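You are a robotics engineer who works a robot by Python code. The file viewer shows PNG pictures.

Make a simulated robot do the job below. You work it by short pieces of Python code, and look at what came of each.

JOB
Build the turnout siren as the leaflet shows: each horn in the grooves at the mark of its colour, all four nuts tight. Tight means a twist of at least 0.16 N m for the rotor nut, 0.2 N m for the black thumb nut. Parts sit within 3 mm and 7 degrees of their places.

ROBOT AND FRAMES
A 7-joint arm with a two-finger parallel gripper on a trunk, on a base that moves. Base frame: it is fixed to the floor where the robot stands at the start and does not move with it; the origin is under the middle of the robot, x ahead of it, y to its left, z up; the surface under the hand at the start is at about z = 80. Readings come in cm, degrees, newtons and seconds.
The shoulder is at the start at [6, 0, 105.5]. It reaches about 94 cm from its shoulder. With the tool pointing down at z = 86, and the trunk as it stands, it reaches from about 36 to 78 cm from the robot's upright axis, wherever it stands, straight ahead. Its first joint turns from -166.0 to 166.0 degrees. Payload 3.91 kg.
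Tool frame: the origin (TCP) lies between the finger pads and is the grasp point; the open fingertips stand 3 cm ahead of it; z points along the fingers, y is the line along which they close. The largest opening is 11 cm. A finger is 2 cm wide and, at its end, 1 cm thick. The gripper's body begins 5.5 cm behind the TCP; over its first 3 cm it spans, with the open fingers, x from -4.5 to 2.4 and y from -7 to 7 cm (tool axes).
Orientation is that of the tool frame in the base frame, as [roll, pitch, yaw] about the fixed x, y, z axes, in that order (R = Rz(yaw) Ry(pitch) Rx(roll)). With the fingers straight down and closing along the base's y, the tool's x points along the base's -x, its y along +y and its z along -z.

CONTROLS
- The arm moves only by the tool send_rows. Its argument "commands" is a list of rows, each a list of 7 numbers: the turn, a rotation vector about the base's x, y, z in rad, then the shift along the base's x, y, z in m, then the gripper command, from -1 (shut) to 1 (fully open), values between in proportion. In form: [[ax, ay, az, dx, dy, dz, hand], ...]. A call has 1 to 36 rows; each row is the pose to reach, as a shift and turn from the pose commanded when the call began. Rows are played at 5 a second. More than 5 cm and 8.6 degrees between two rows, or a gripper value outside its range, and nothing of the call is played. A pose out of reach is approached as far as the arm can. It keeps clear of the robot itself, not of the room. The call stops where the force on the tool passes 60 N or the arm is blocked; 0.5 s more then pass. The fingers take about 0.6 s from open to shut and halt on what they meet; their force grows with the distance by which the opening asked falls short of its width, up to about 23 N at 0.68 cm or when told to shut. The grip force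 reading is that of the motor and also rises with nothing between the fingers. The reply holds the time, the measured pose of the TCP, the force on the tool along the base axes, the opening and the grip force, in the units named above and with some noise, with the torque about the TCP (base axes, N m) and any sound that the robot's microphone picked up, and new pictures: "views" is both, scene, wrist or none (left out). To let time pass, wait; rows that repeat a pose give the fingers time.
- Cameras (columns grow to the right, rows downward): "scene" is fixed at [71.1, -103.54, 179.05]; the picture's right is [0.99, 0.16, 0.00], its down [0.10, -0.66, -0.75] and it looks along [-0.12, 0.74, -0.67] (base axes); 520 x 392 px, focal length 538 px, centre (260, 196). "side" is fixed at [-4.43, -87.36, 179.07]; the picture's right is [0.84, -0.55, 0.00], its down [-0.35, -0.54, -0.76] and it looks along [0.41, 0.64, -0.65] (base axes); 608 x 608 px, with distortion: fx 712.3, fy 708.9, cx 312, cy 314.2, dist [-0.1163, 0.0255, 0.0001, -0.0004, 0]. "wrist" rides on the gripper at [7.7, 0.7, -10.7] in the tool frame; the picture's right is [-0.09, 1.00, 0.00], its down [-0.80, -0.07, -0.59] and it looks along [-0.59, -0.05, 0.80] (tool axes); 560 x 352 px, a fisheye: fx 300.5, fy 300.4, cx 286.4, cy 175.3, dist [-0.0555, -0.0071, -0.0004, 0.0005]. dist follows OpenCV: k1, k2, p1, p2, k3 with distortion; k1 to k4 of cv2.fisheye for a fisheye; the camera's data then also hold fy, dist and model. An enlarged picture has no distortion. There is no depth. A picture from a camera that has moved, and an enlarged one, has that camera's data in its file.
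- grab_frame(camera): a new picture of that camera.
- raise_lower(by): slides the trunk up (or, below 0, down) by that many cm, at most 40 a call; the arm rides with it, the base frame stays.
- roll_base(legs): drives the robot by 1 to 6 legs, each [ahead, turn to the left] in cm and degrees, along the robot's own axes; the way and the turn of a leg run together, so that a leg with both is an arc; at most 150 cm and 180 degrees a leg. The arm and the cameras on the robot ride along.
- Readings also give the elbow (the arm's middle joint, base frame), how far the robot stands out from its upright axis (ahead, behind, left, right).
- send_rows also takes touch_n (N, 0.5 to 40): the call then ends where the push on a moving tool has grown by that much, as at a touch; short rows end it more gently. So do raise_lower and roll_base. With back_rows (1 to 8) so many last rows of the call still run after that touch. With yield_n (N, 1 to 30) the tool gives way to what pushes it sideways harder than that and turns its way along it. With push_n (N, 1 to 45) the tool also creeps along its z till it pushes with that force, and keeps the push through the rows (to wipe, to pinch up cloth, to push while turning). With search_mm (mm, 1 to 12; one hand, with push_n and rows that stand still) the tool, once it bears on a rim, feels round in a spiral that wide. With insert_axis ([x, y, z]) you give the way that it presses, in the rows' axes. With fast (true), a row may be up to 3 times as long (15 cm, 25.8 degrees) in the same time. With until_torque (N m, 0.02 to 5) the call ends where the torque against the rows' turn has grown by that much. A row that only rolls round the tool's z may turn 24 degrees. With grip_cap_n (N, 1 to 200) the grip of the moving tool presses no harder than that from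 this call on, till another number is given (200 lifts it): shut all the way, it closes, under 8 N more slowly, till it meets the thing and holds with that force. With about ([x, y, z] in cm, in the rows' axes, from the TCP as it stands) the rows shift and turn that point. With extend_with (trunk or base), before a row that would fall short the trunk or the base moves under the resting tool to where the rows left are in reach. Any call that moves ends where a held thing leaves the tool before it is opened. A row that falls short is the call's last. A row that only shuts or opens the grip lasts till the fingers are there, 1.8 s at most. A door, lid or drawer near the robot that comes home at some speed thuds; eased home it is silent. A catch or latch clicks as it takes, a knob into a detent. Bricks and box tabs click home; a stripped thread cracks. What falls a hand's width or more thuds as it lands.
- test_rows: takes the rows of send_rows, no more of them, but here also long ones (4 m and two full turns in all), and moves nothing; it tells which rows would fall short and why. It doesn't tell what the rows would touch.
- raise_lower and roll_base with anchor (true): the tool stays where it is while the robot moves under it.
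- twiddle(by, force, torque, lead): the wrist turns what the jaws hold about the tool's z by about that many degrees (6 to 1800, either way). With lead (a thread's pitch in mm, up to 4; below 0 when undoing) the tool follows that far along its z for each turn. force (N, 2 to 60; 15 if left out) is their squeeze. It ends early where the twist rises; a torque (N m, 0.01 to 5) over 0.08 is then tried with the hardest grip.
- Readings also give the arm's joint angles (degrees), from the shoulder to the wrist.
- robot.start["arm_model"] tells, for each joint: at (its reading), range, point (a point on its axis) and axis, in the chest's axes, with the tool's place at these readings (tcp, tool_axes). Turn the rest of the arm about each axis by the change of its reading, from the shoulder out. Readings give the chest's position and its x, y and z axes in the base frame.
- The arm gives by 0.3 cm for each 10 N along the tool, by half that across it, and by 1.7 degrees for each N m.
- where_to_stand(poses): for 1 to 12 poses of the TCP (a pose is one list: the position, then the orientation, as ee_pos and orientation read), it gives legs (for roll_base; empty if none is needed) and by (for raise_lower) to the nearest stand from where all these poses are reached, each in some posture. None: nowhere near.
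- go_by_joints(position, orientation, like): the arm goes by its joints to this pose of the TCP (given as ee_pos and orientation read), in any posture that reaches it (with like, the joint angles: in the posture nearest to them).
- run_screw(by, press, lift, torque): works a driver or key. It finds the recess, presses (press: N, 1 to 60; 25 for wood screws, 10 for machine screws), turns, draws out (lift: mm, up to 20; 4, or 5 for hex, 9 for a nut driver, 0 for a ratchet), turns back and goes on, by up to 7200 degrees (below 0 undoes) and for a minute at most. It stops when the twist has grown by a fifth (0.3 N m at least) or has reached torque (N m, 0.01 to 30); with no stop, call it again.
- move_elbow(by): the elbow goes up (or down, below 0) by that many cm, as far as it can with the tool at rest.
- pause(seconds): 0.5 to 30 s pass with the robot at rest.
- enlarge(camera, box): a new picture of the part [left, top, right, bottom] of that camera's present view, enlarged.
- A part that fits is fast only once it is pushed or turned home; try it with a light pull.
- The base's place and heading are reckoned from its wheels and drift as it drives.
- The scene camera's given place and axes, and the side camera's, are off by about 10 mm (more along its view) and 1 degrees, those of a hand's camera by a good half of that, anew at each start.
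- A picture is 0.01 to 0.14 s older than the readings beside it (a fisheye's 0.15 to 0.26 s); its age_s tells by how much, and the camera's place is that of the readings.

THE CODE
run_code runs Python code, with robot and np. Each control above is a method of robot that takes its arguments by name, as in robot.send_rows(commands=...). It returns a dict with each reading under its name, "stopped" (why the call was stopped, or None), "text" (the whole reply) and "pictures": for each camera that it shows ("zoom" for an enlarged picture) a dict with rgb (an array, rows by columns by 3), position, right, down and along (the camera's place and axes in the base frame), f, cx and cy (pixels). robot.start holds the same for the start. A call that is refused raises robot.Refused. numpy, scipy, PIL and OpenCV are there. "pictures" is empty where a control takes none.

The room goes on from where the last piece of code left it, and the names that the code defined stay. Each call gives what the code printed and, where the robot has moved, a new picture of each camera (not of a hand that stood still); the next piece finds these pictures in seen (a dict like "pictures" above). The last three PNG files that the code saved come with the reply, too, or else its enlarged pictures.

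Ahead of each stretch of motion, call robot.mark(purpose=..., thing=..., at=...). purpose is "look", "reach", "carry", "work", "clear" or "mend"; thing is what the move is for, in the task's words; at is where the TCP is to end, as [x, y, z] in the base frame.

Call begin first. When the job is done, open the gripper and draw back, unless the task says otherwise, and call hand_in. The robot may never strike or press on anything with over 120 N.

Request:
begin()

```text
The code runs in /workdir/runs/start0.
time: 0.0
ee_pos: [40.98, 3.99, 118.03]
orientation: [-179.9, 0.0, -179.9]
wrist_force: [-0.2, 0.7, 0.5]
wrist_torque: [-0.01, 0.01, -0.02]
opening: 11.01
finger_force: 0.0
joint angles: [2.7, -5.2, 8.4, 109.6, 0.8, 75.5, 5.5]
elbow: [6.51, 0.67, 143.57]
trunk travel left (down, up): [-50.0, 11.0]
robot x, y, heading: [-0.02, -0.32, -0.1]
stands out: [45.5, 25.0, 25.8, 25.8]
chest position: [-0.0, -0.05, 105.43]
chest axes: [[1.0, 0.0, 0.0], [0.0, 1.0, -0.0001], [0.0, 0.0001, 1.0]]
at 0 s; pictures: scene, wrist, side
```

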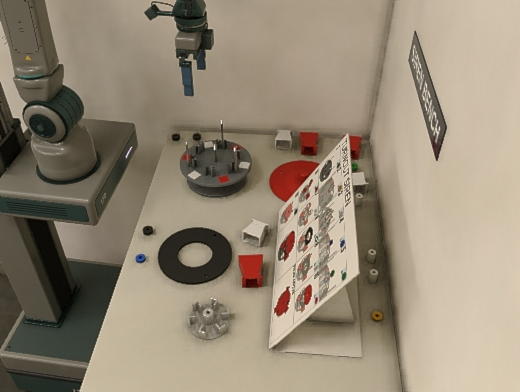

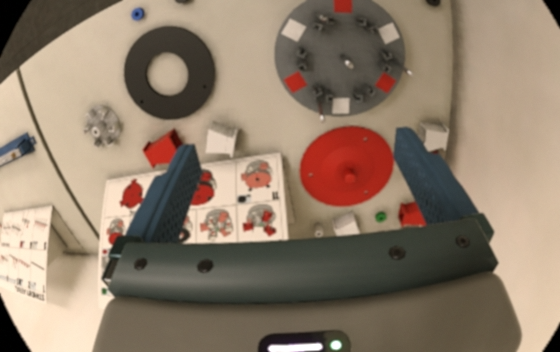

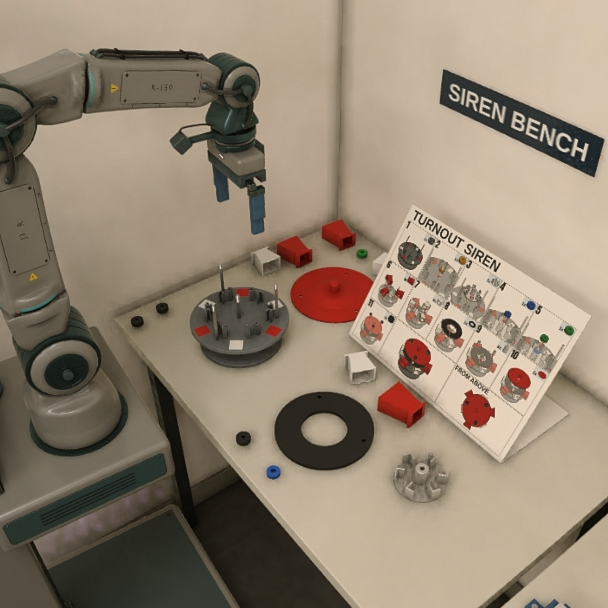

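```python
from PIL import Image
import cv2
print(robot.start.keys())
print(robot.start['arm_model'])
r=robot.enlarge(camera='side', box=[345,195,600,470])
p=r['pictures']['zoom']; print(p['rgb'].shape, {k:v for k,v in p.items() if k!='rgb'})
print(r['text'])
```

```text
dict_keys(['stopped', 'text', 'time', 'ee_pos', 'orientation', 'wrist_force', 'wrist_torque', 'opening', 'finger_force', 'joint angles', 'elbow', 'trunk travel left (down, up)', 'robot x, y, heading', 'stands out', 'chest position', 'chest axes', 'pictures', 'arm_model'])
{'at': [2.72, -5.18, 8.44, 109.6, 0.78, 75.52, 5.49], 'range': [[-164.0, 164.0], [-84.0, 118.0], [-147.0, 147.0], [2.0, 147.0], [-164.0, 164.0], [-115.0, 115.0], [-172.0, 172.0]], 'point': [[6.0, -0.01, -15.99], [6.0, -0.01, 0.01], [4.97, 0.04, 11.36], [6.32, 0.53, 38.19], [18.05, 1.71, 39.05], [40.99, 3.91, 33.1], [40.99, 3.91, 26.1]], 'axis': [[0.0, 0.0001, -1.0], [0.0474, 0.9989, 0.0001], [-0.0902, 0.0042, 0.9959], [-0.0991, 0.995, -0.0132], [0.9638, 0.0927, -0.25], [-0.0957, 0.9954, 0.0001], [0.0, 0.0001, -1.0]], 'slides': [False, False, False, False, False, False, False], 'tcp': [40.99, 3.92, 12.6], 'tool_axes': [[-1.0, 0.0, 0.0], [0.0, 1.0, 0.0001], [0.0, 0.0001, -1.0]]}
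(608, 608, 3) {'position': array([ -4.43, -87.36, 179.07]), 'right': array([ 0.838 , -0.5457,  0.    ]), 'down': array([-0.3546, -0.5445, -0.7601]), 'along': array([ 0.4148,  0.6369, -0.6498]), 'f': 1529.6, 'cx': -48.8, 'cy': 263.2, 'age_s': 0.037}
2.15 times; it has an f, cx and cy of its own
at 0 s; pictures: 002_zoom.png
```

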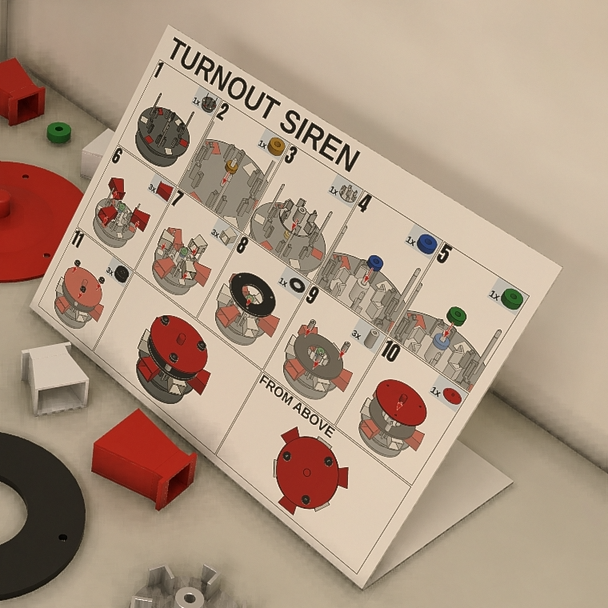

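```python
import os
def zoom(cam,box):
    r=robot.enlarge(camera=cam,box=[int(b) for b in box]); return r['pictures']['zoom']
def save(p,name,scale=1):
    a=p['rgb'] if isinstance(p,dict) else p
    im=Image.fromarray(a)
    if scale!=1: im=im.resize((int(im.width*scale),int(im.height*scale)),Image.LANCZOS)
    im.save(name)
a=zoom('side',[385,220,485,320]); save(a,'a.png',1.6)
b=zoom('side',[460,270,590,400]); save(b,'b.png',1.6)
c=zoom('side',[350,260,450,360]); save(c,'c.png',1.6)
```

```text
at 0 s; pictures: a.png, b.png, c.png
```

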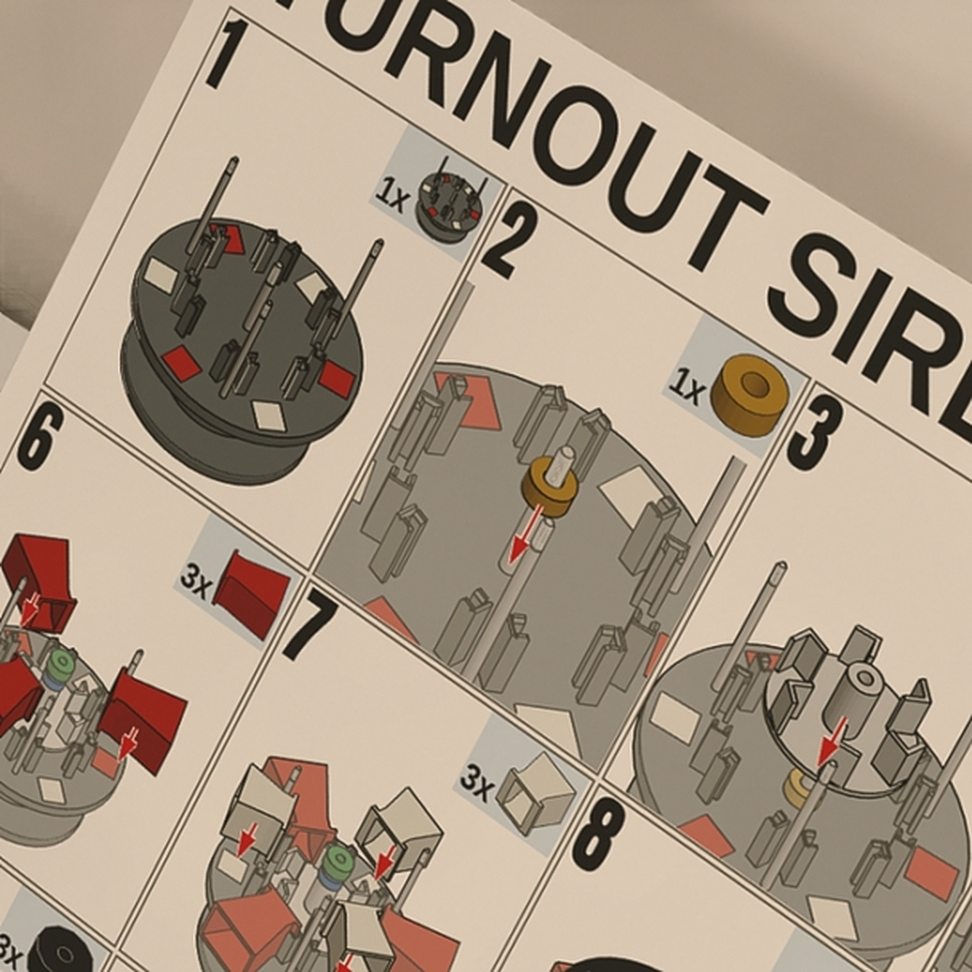

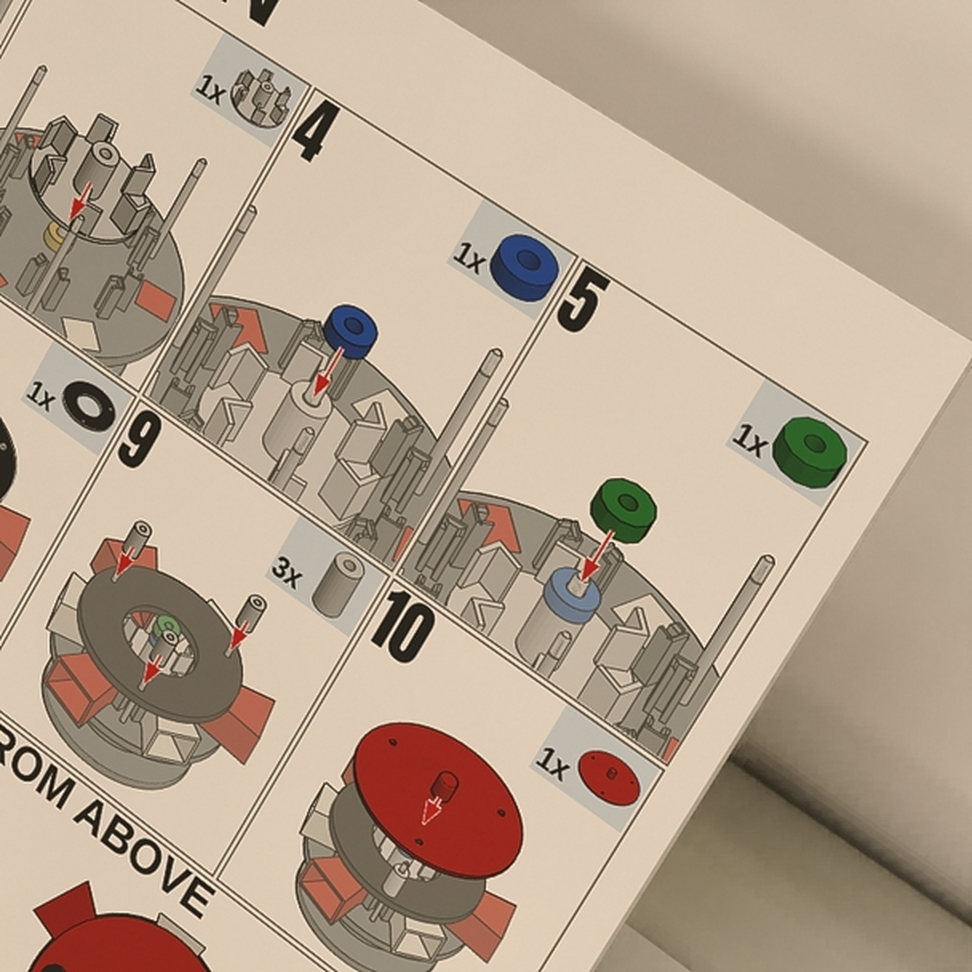

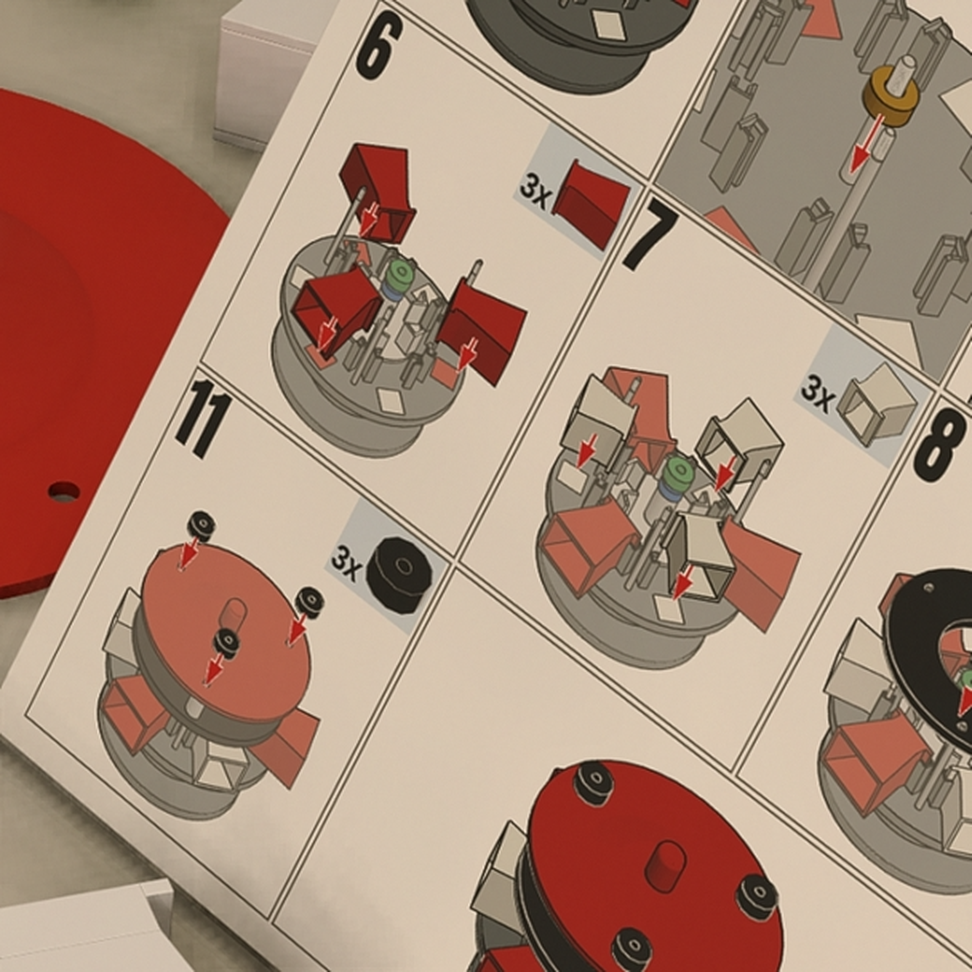

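```python
a=zoom('side',[385,300,485,400]); save(a,'a.png',1.6)
b=zoom('side',[435,345,535,445]); save(b,'b.png',1.6)
c=zoom('side',[183,255,298,370]); save(c,'c.png',1.6); Zside_base=c
```

```text
at 0 s; pictures: a.png, b.png, c.png
```

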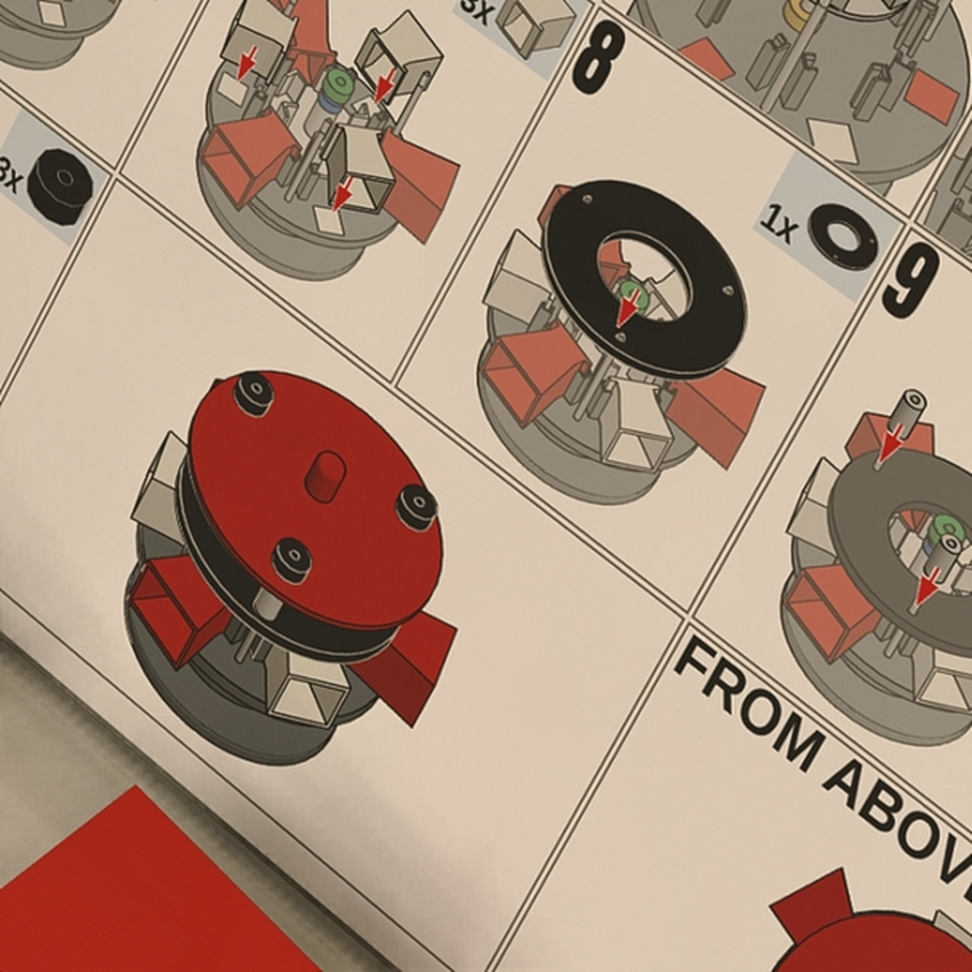

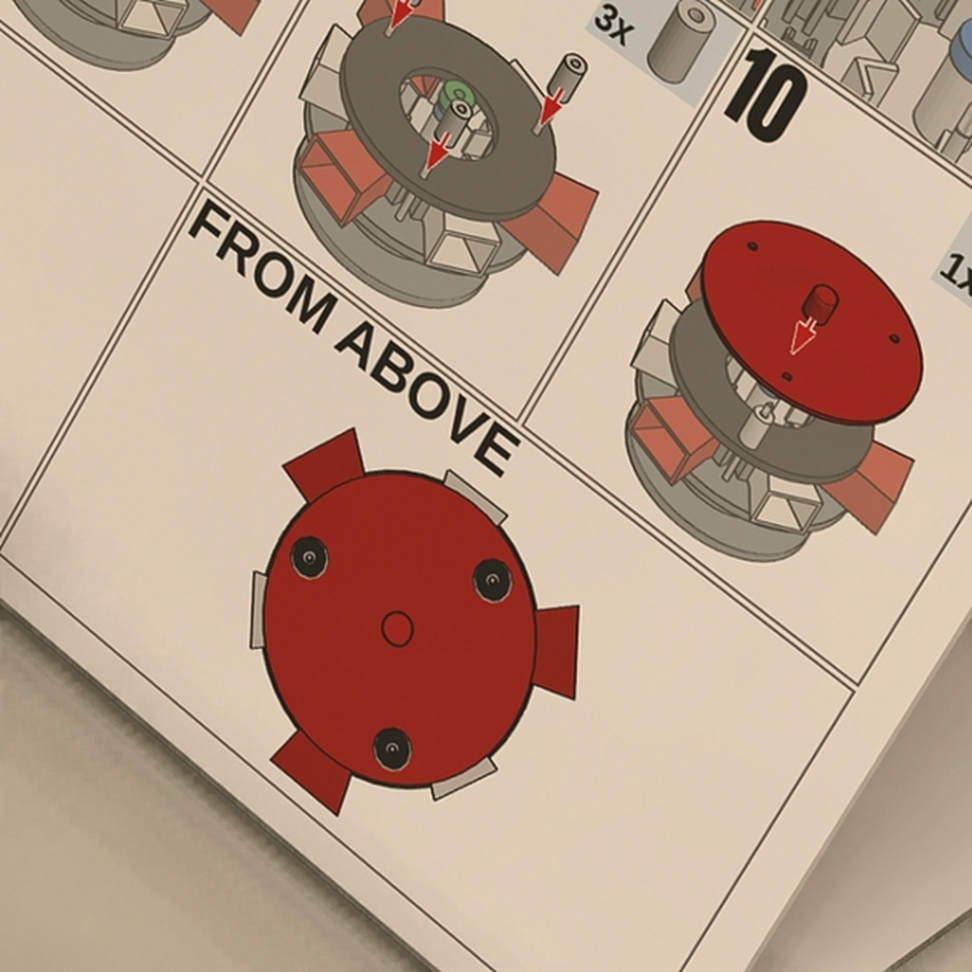

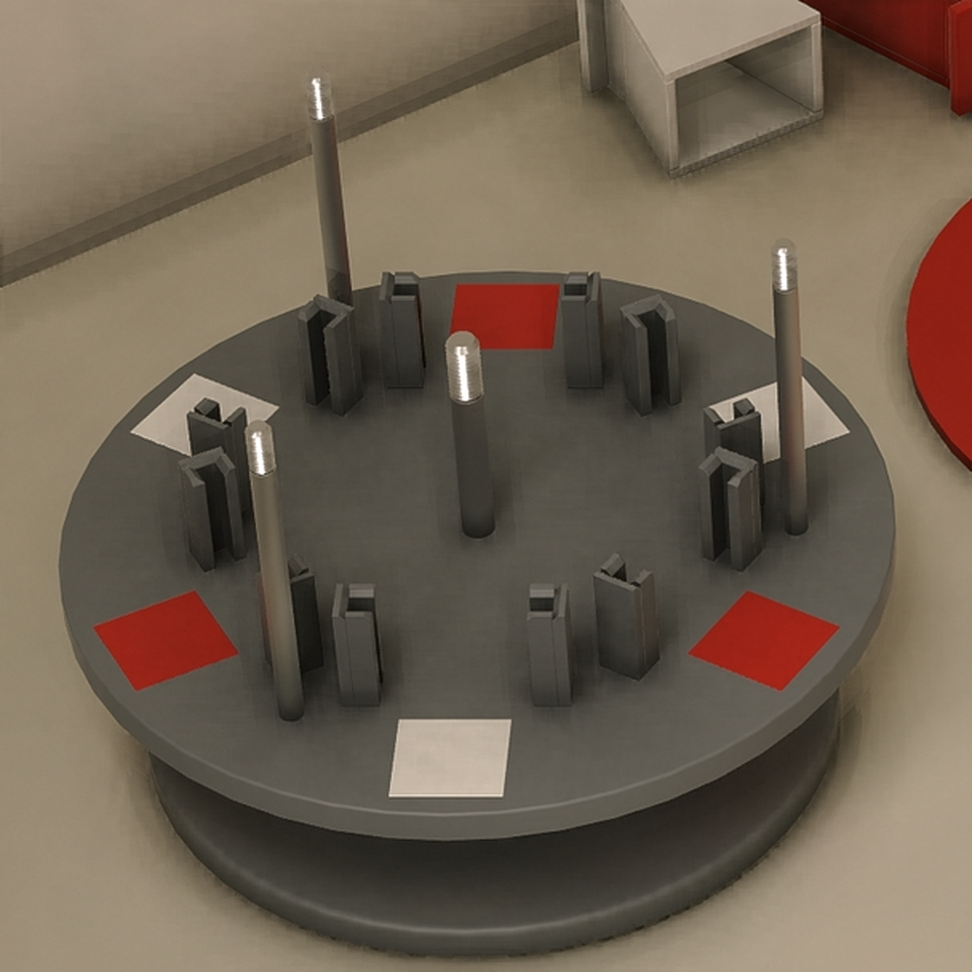

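```python
a=zoom('scene',[260,115,390,213]); save(a,'a.png',2); print(a['rgb'].shape)
b=zoom('scene',[310,235,420,335]); save(b,'b.png',2)
c=zoom('scene',[160,112,275,200]); save(c,'c.png',2); Zscene_base=c
```

```text
(392, 520, 3)
at 0 s; pictures: a.png, b.png, c.png
```

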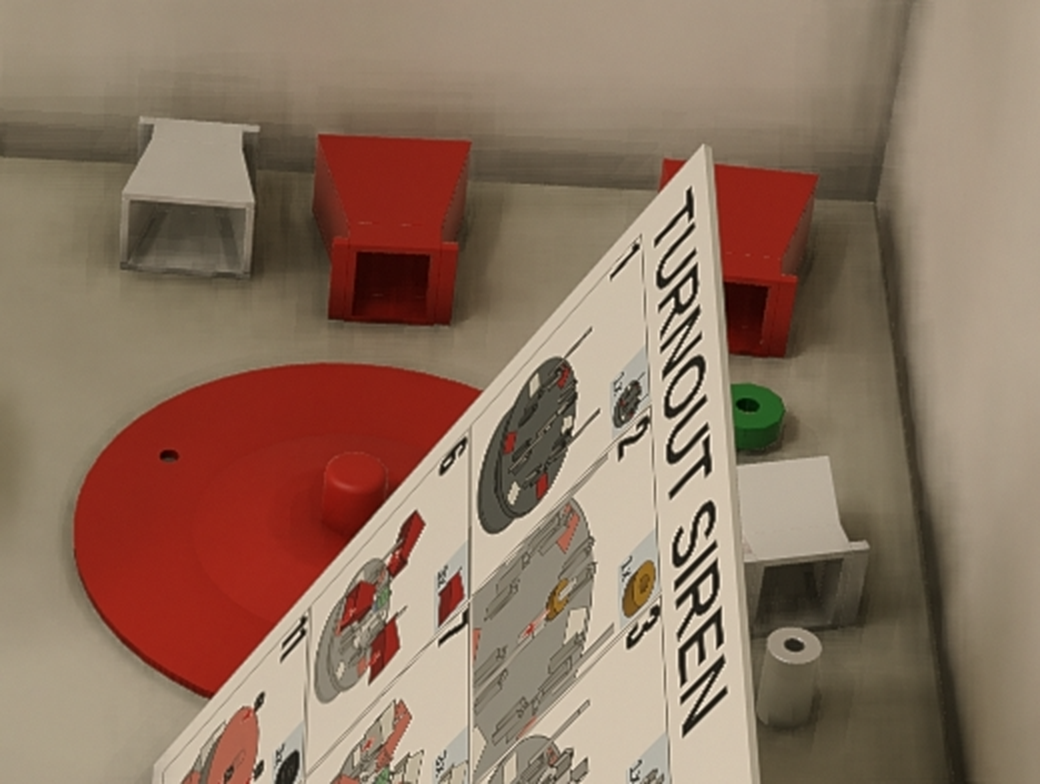

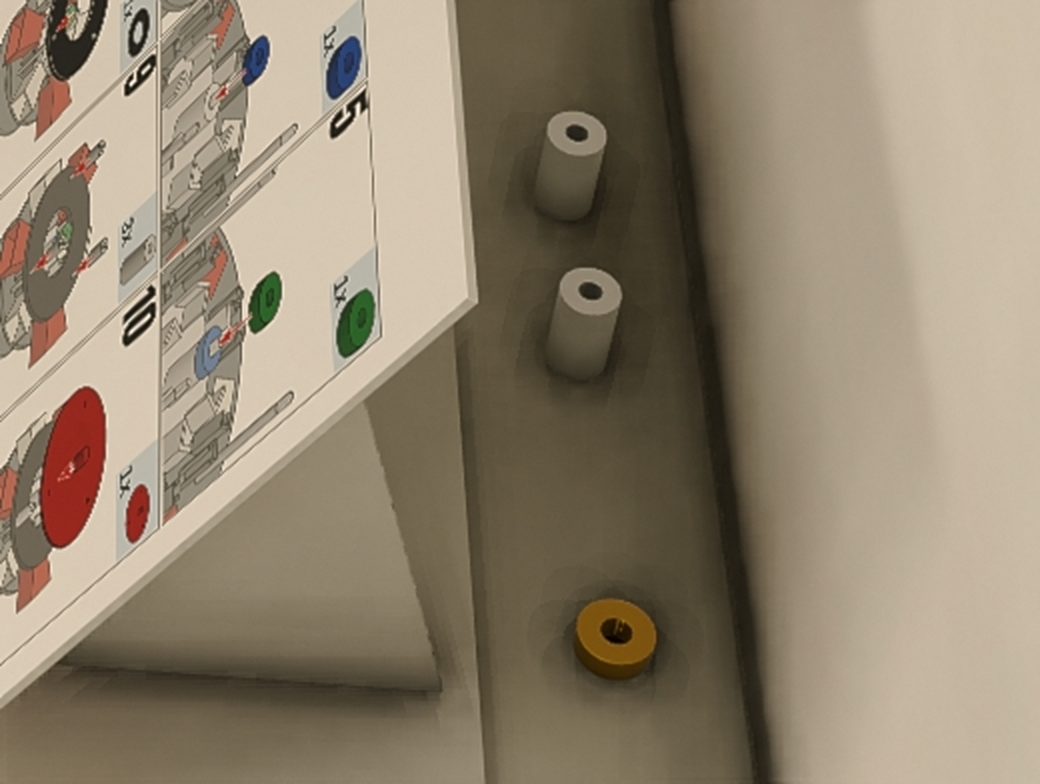

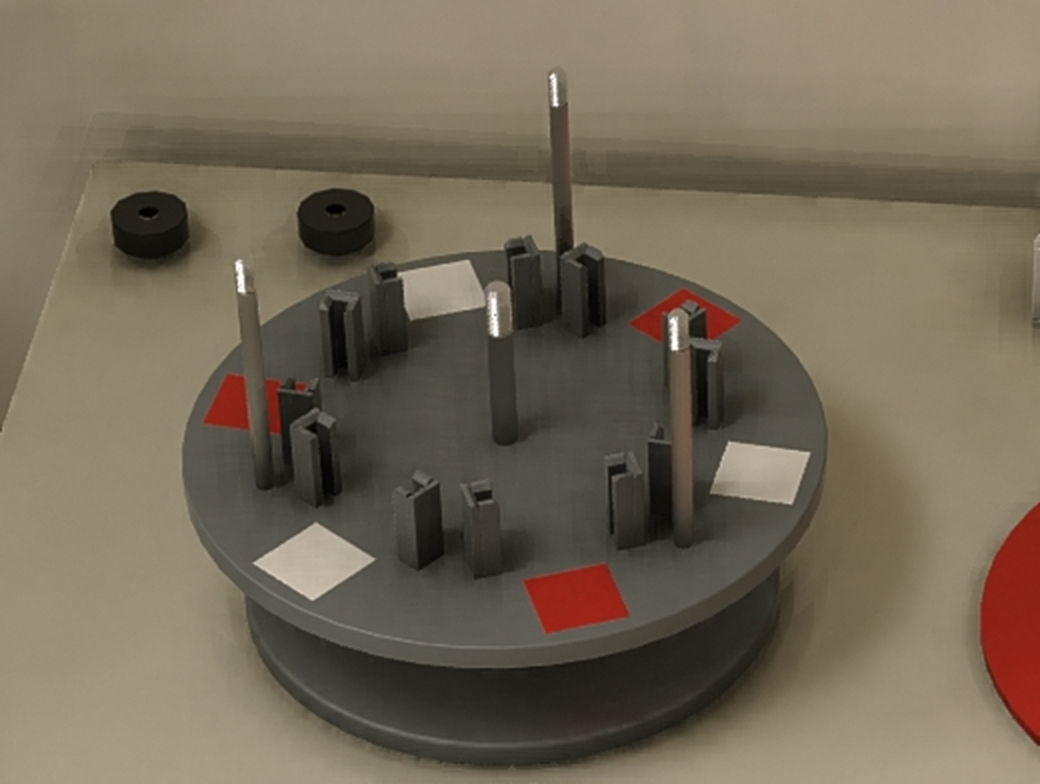

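```python
a=zoom('side',[240,205,400,335]); save(a,'a.png',1.6)
b=zoom('side',[335,340,465,510]); save(b,'b.png',1.6)
c=zoom('side',[220,360,390,500]); save(c,'c.png',1.6)
```

```text
at 0 s; pictures: a.png, b.png, c.png
```

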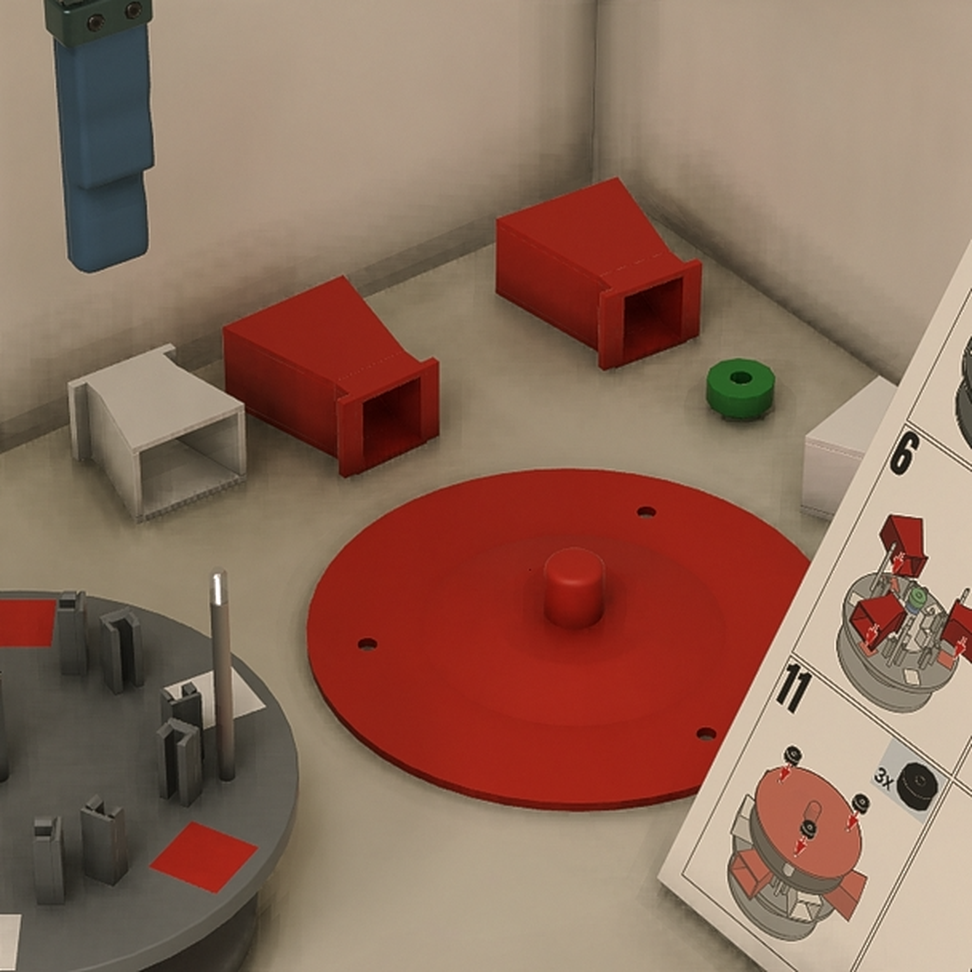

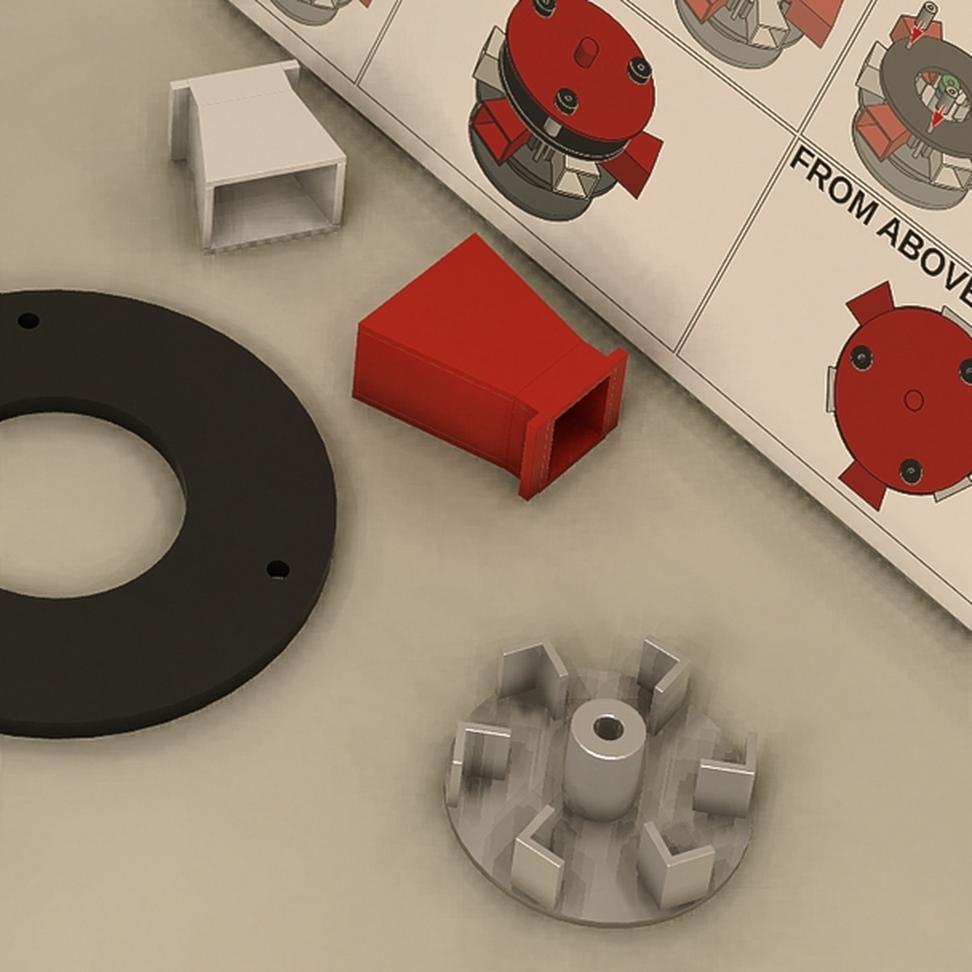

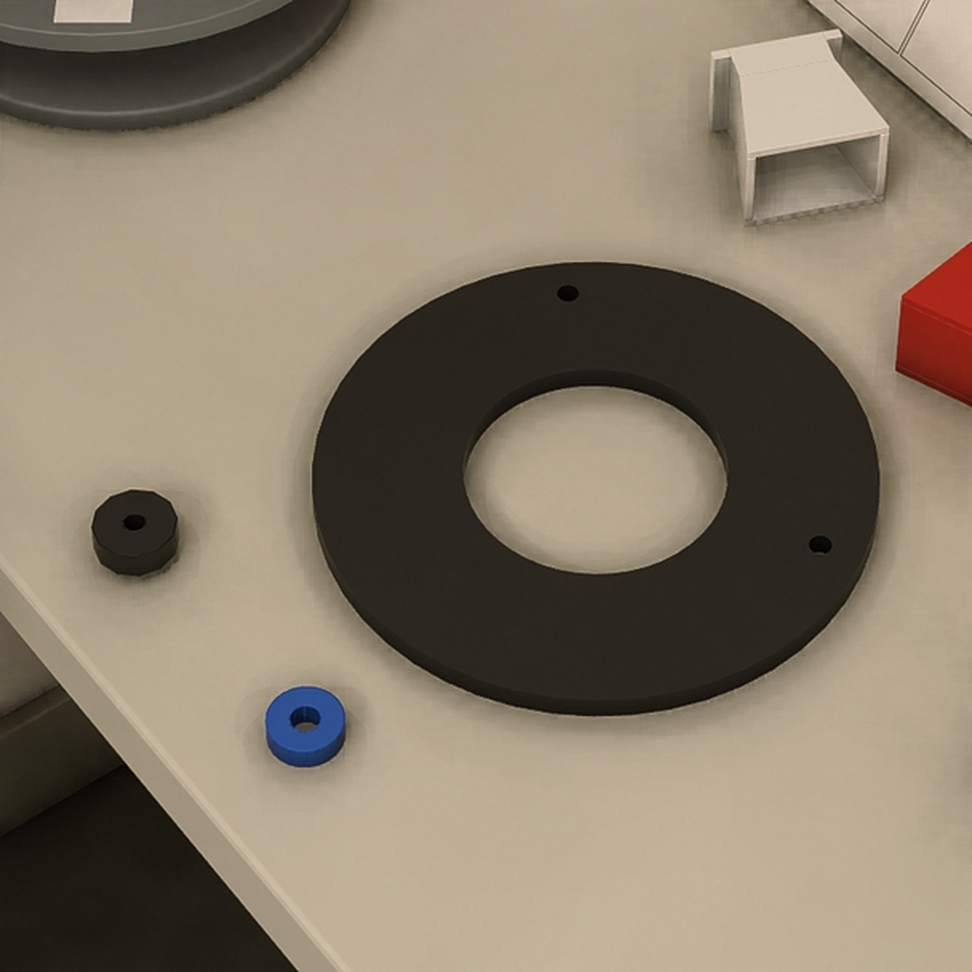

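```python
a=zoom('wrist',[250,0,450,126]); save(a,'a.png',2); Zw_base=a; print({k:v for k,v in a.items() if k!='rgb'})
b=zoom('wrist',[270,110,480,242]); save(b,'b.png',2); Zw_lid=b
c=zoom('wrist',[60,0,320,175]); save(c,'c.png',2); Zw_ring=c
print({k:v for k,v in robot.start['pictures']['wrist'].items() if k!='rgb'})
print({k:v for k,v in robot.start['pictures']['side'].items() if k!='rgb'})
print({k:v for k,v in robot.start['pictures']['scene'].items() if k!='rgb'})
```

```text
{'position': array([ 33.33,   4.65, 128.75]), 'right': array([8.810e-02, 9.961e-01, 2.000e-04]), 'down': array([ 0.8016, -0.071 ,  0.5937]), 'along': array([ 0.5914, -0.0522, -0.8047]), 'f': 627.5, 'cx': 88.8, 'cy': 584.6, 'age_s': 0.245}
{'position': array([ 33.33,   4.65, 128.75]), 'right': array([8.810e-02, 9.961e-01, 2.000e-04]), 'down': array([ 0.8016, -0.071 ,  0.5937]), 'along': array([ 0.5914, -0.0522, -0.8047]), 'f': 300.5, 'cx': 286.4, 'cy': 175.3, 'fy': 300.4, 'dist': array([-0.0555, -0.0071, -0.0004,  0.0005]), 'model': 'fisheye', 'age_s': 0.245}
{'position': array([ -4.43, -87.36, 179.07]), 'right': array([ 0.838 , -0.5457,  0.    ]), 'down': array([-0.3546, -0.5445, -0.7601]), 'along': array([ 0.4148,  0.6369, -0.6498]), 'f': 712.3, 'cx': 312.0, 'cy': 314.2, 'fy': 708.9, 'dist': array([-1.163e-01,  2.550e-02,  1.000e-04, -4.000e-04,  0.000e+00]), 'model': 'radial', 'age_s': 0.037}
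{'position': array([  71.1 , -103.54,  179.05]), 'right': array([0.9876, 0.1567, 0.    ]), 'down': array([ 0.1044, -0.6577, -0.746 ]), 'along': array([-0.1169,  0.7368, -0.666 ]), 'f': 538.5, 'cx': 260.0, 'cy': 196.0, 'age_s': 0.028}
at 0 s; pictures: a.png, b.png, c.png
```

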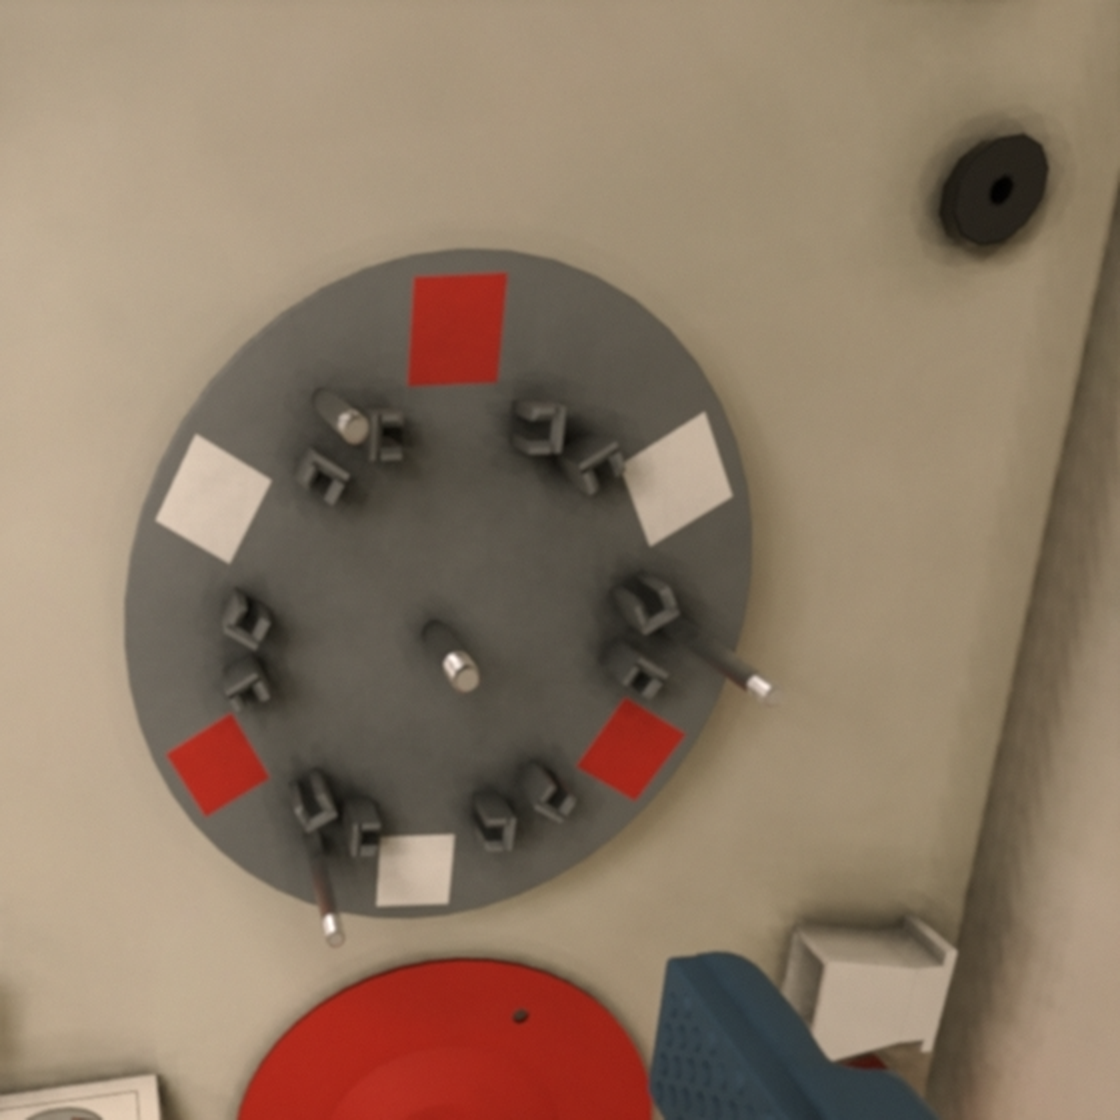

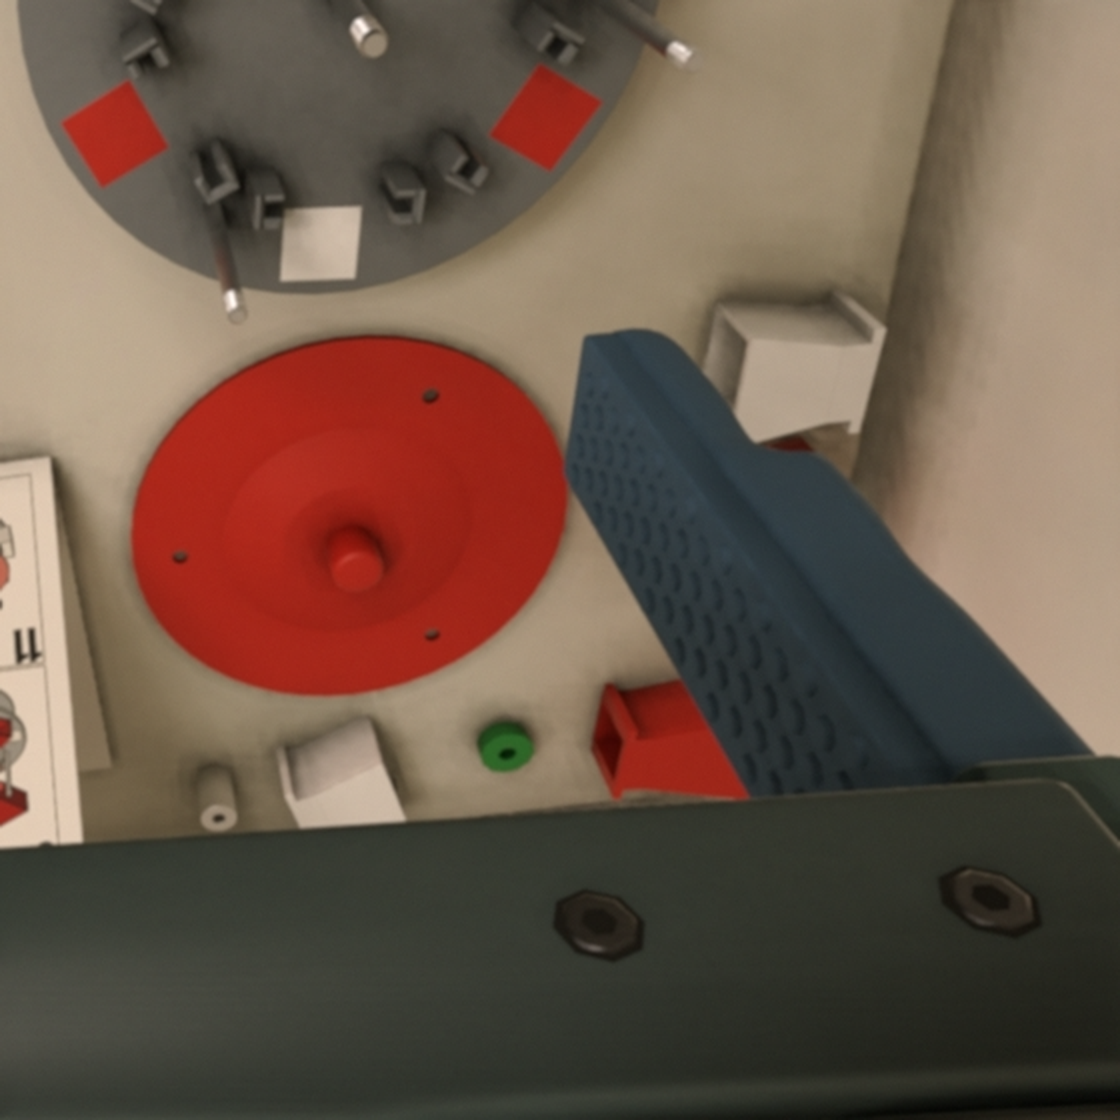

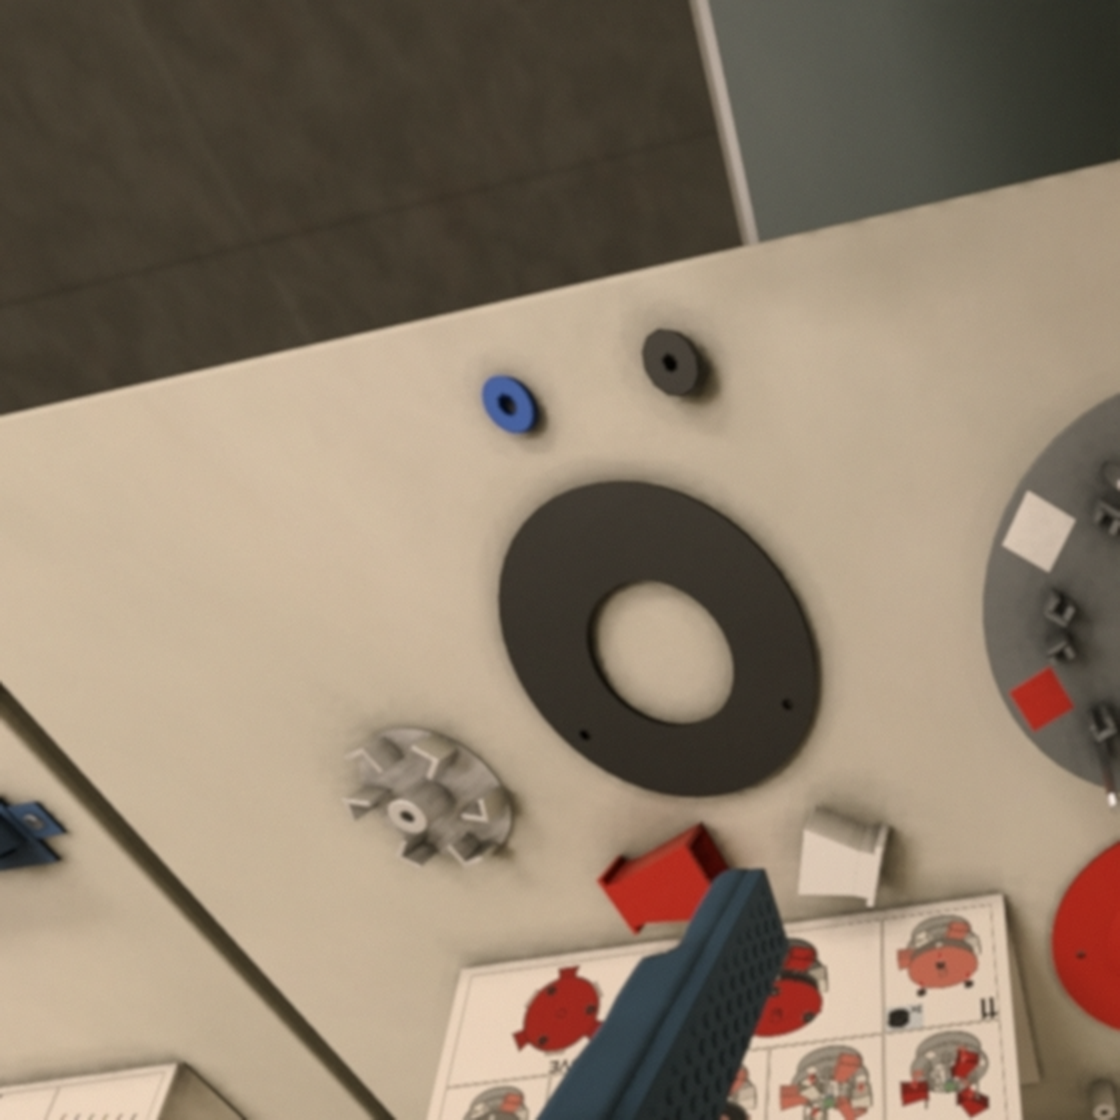

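```python
def stretch(a,g=3.0):
    return np.clip(a.astype(float)*g,0,255).astype(np.uint8)
a=zoom('side',[270,378,378,486]); save(stretch(a['rgb']),'a.png',1.6); Zside_ring=a
b=zoom('scene',[150,220,240,288]); save(stretch(b['rgb']),'b.png',2); Zscene_ring=b
c=zoom('side',[430,305,490,365]); save(stretch(c['rgb'],1.5),'c.png',1.6)
```

```text
at 0 s; pictures: a.png, b.png, c.png
```

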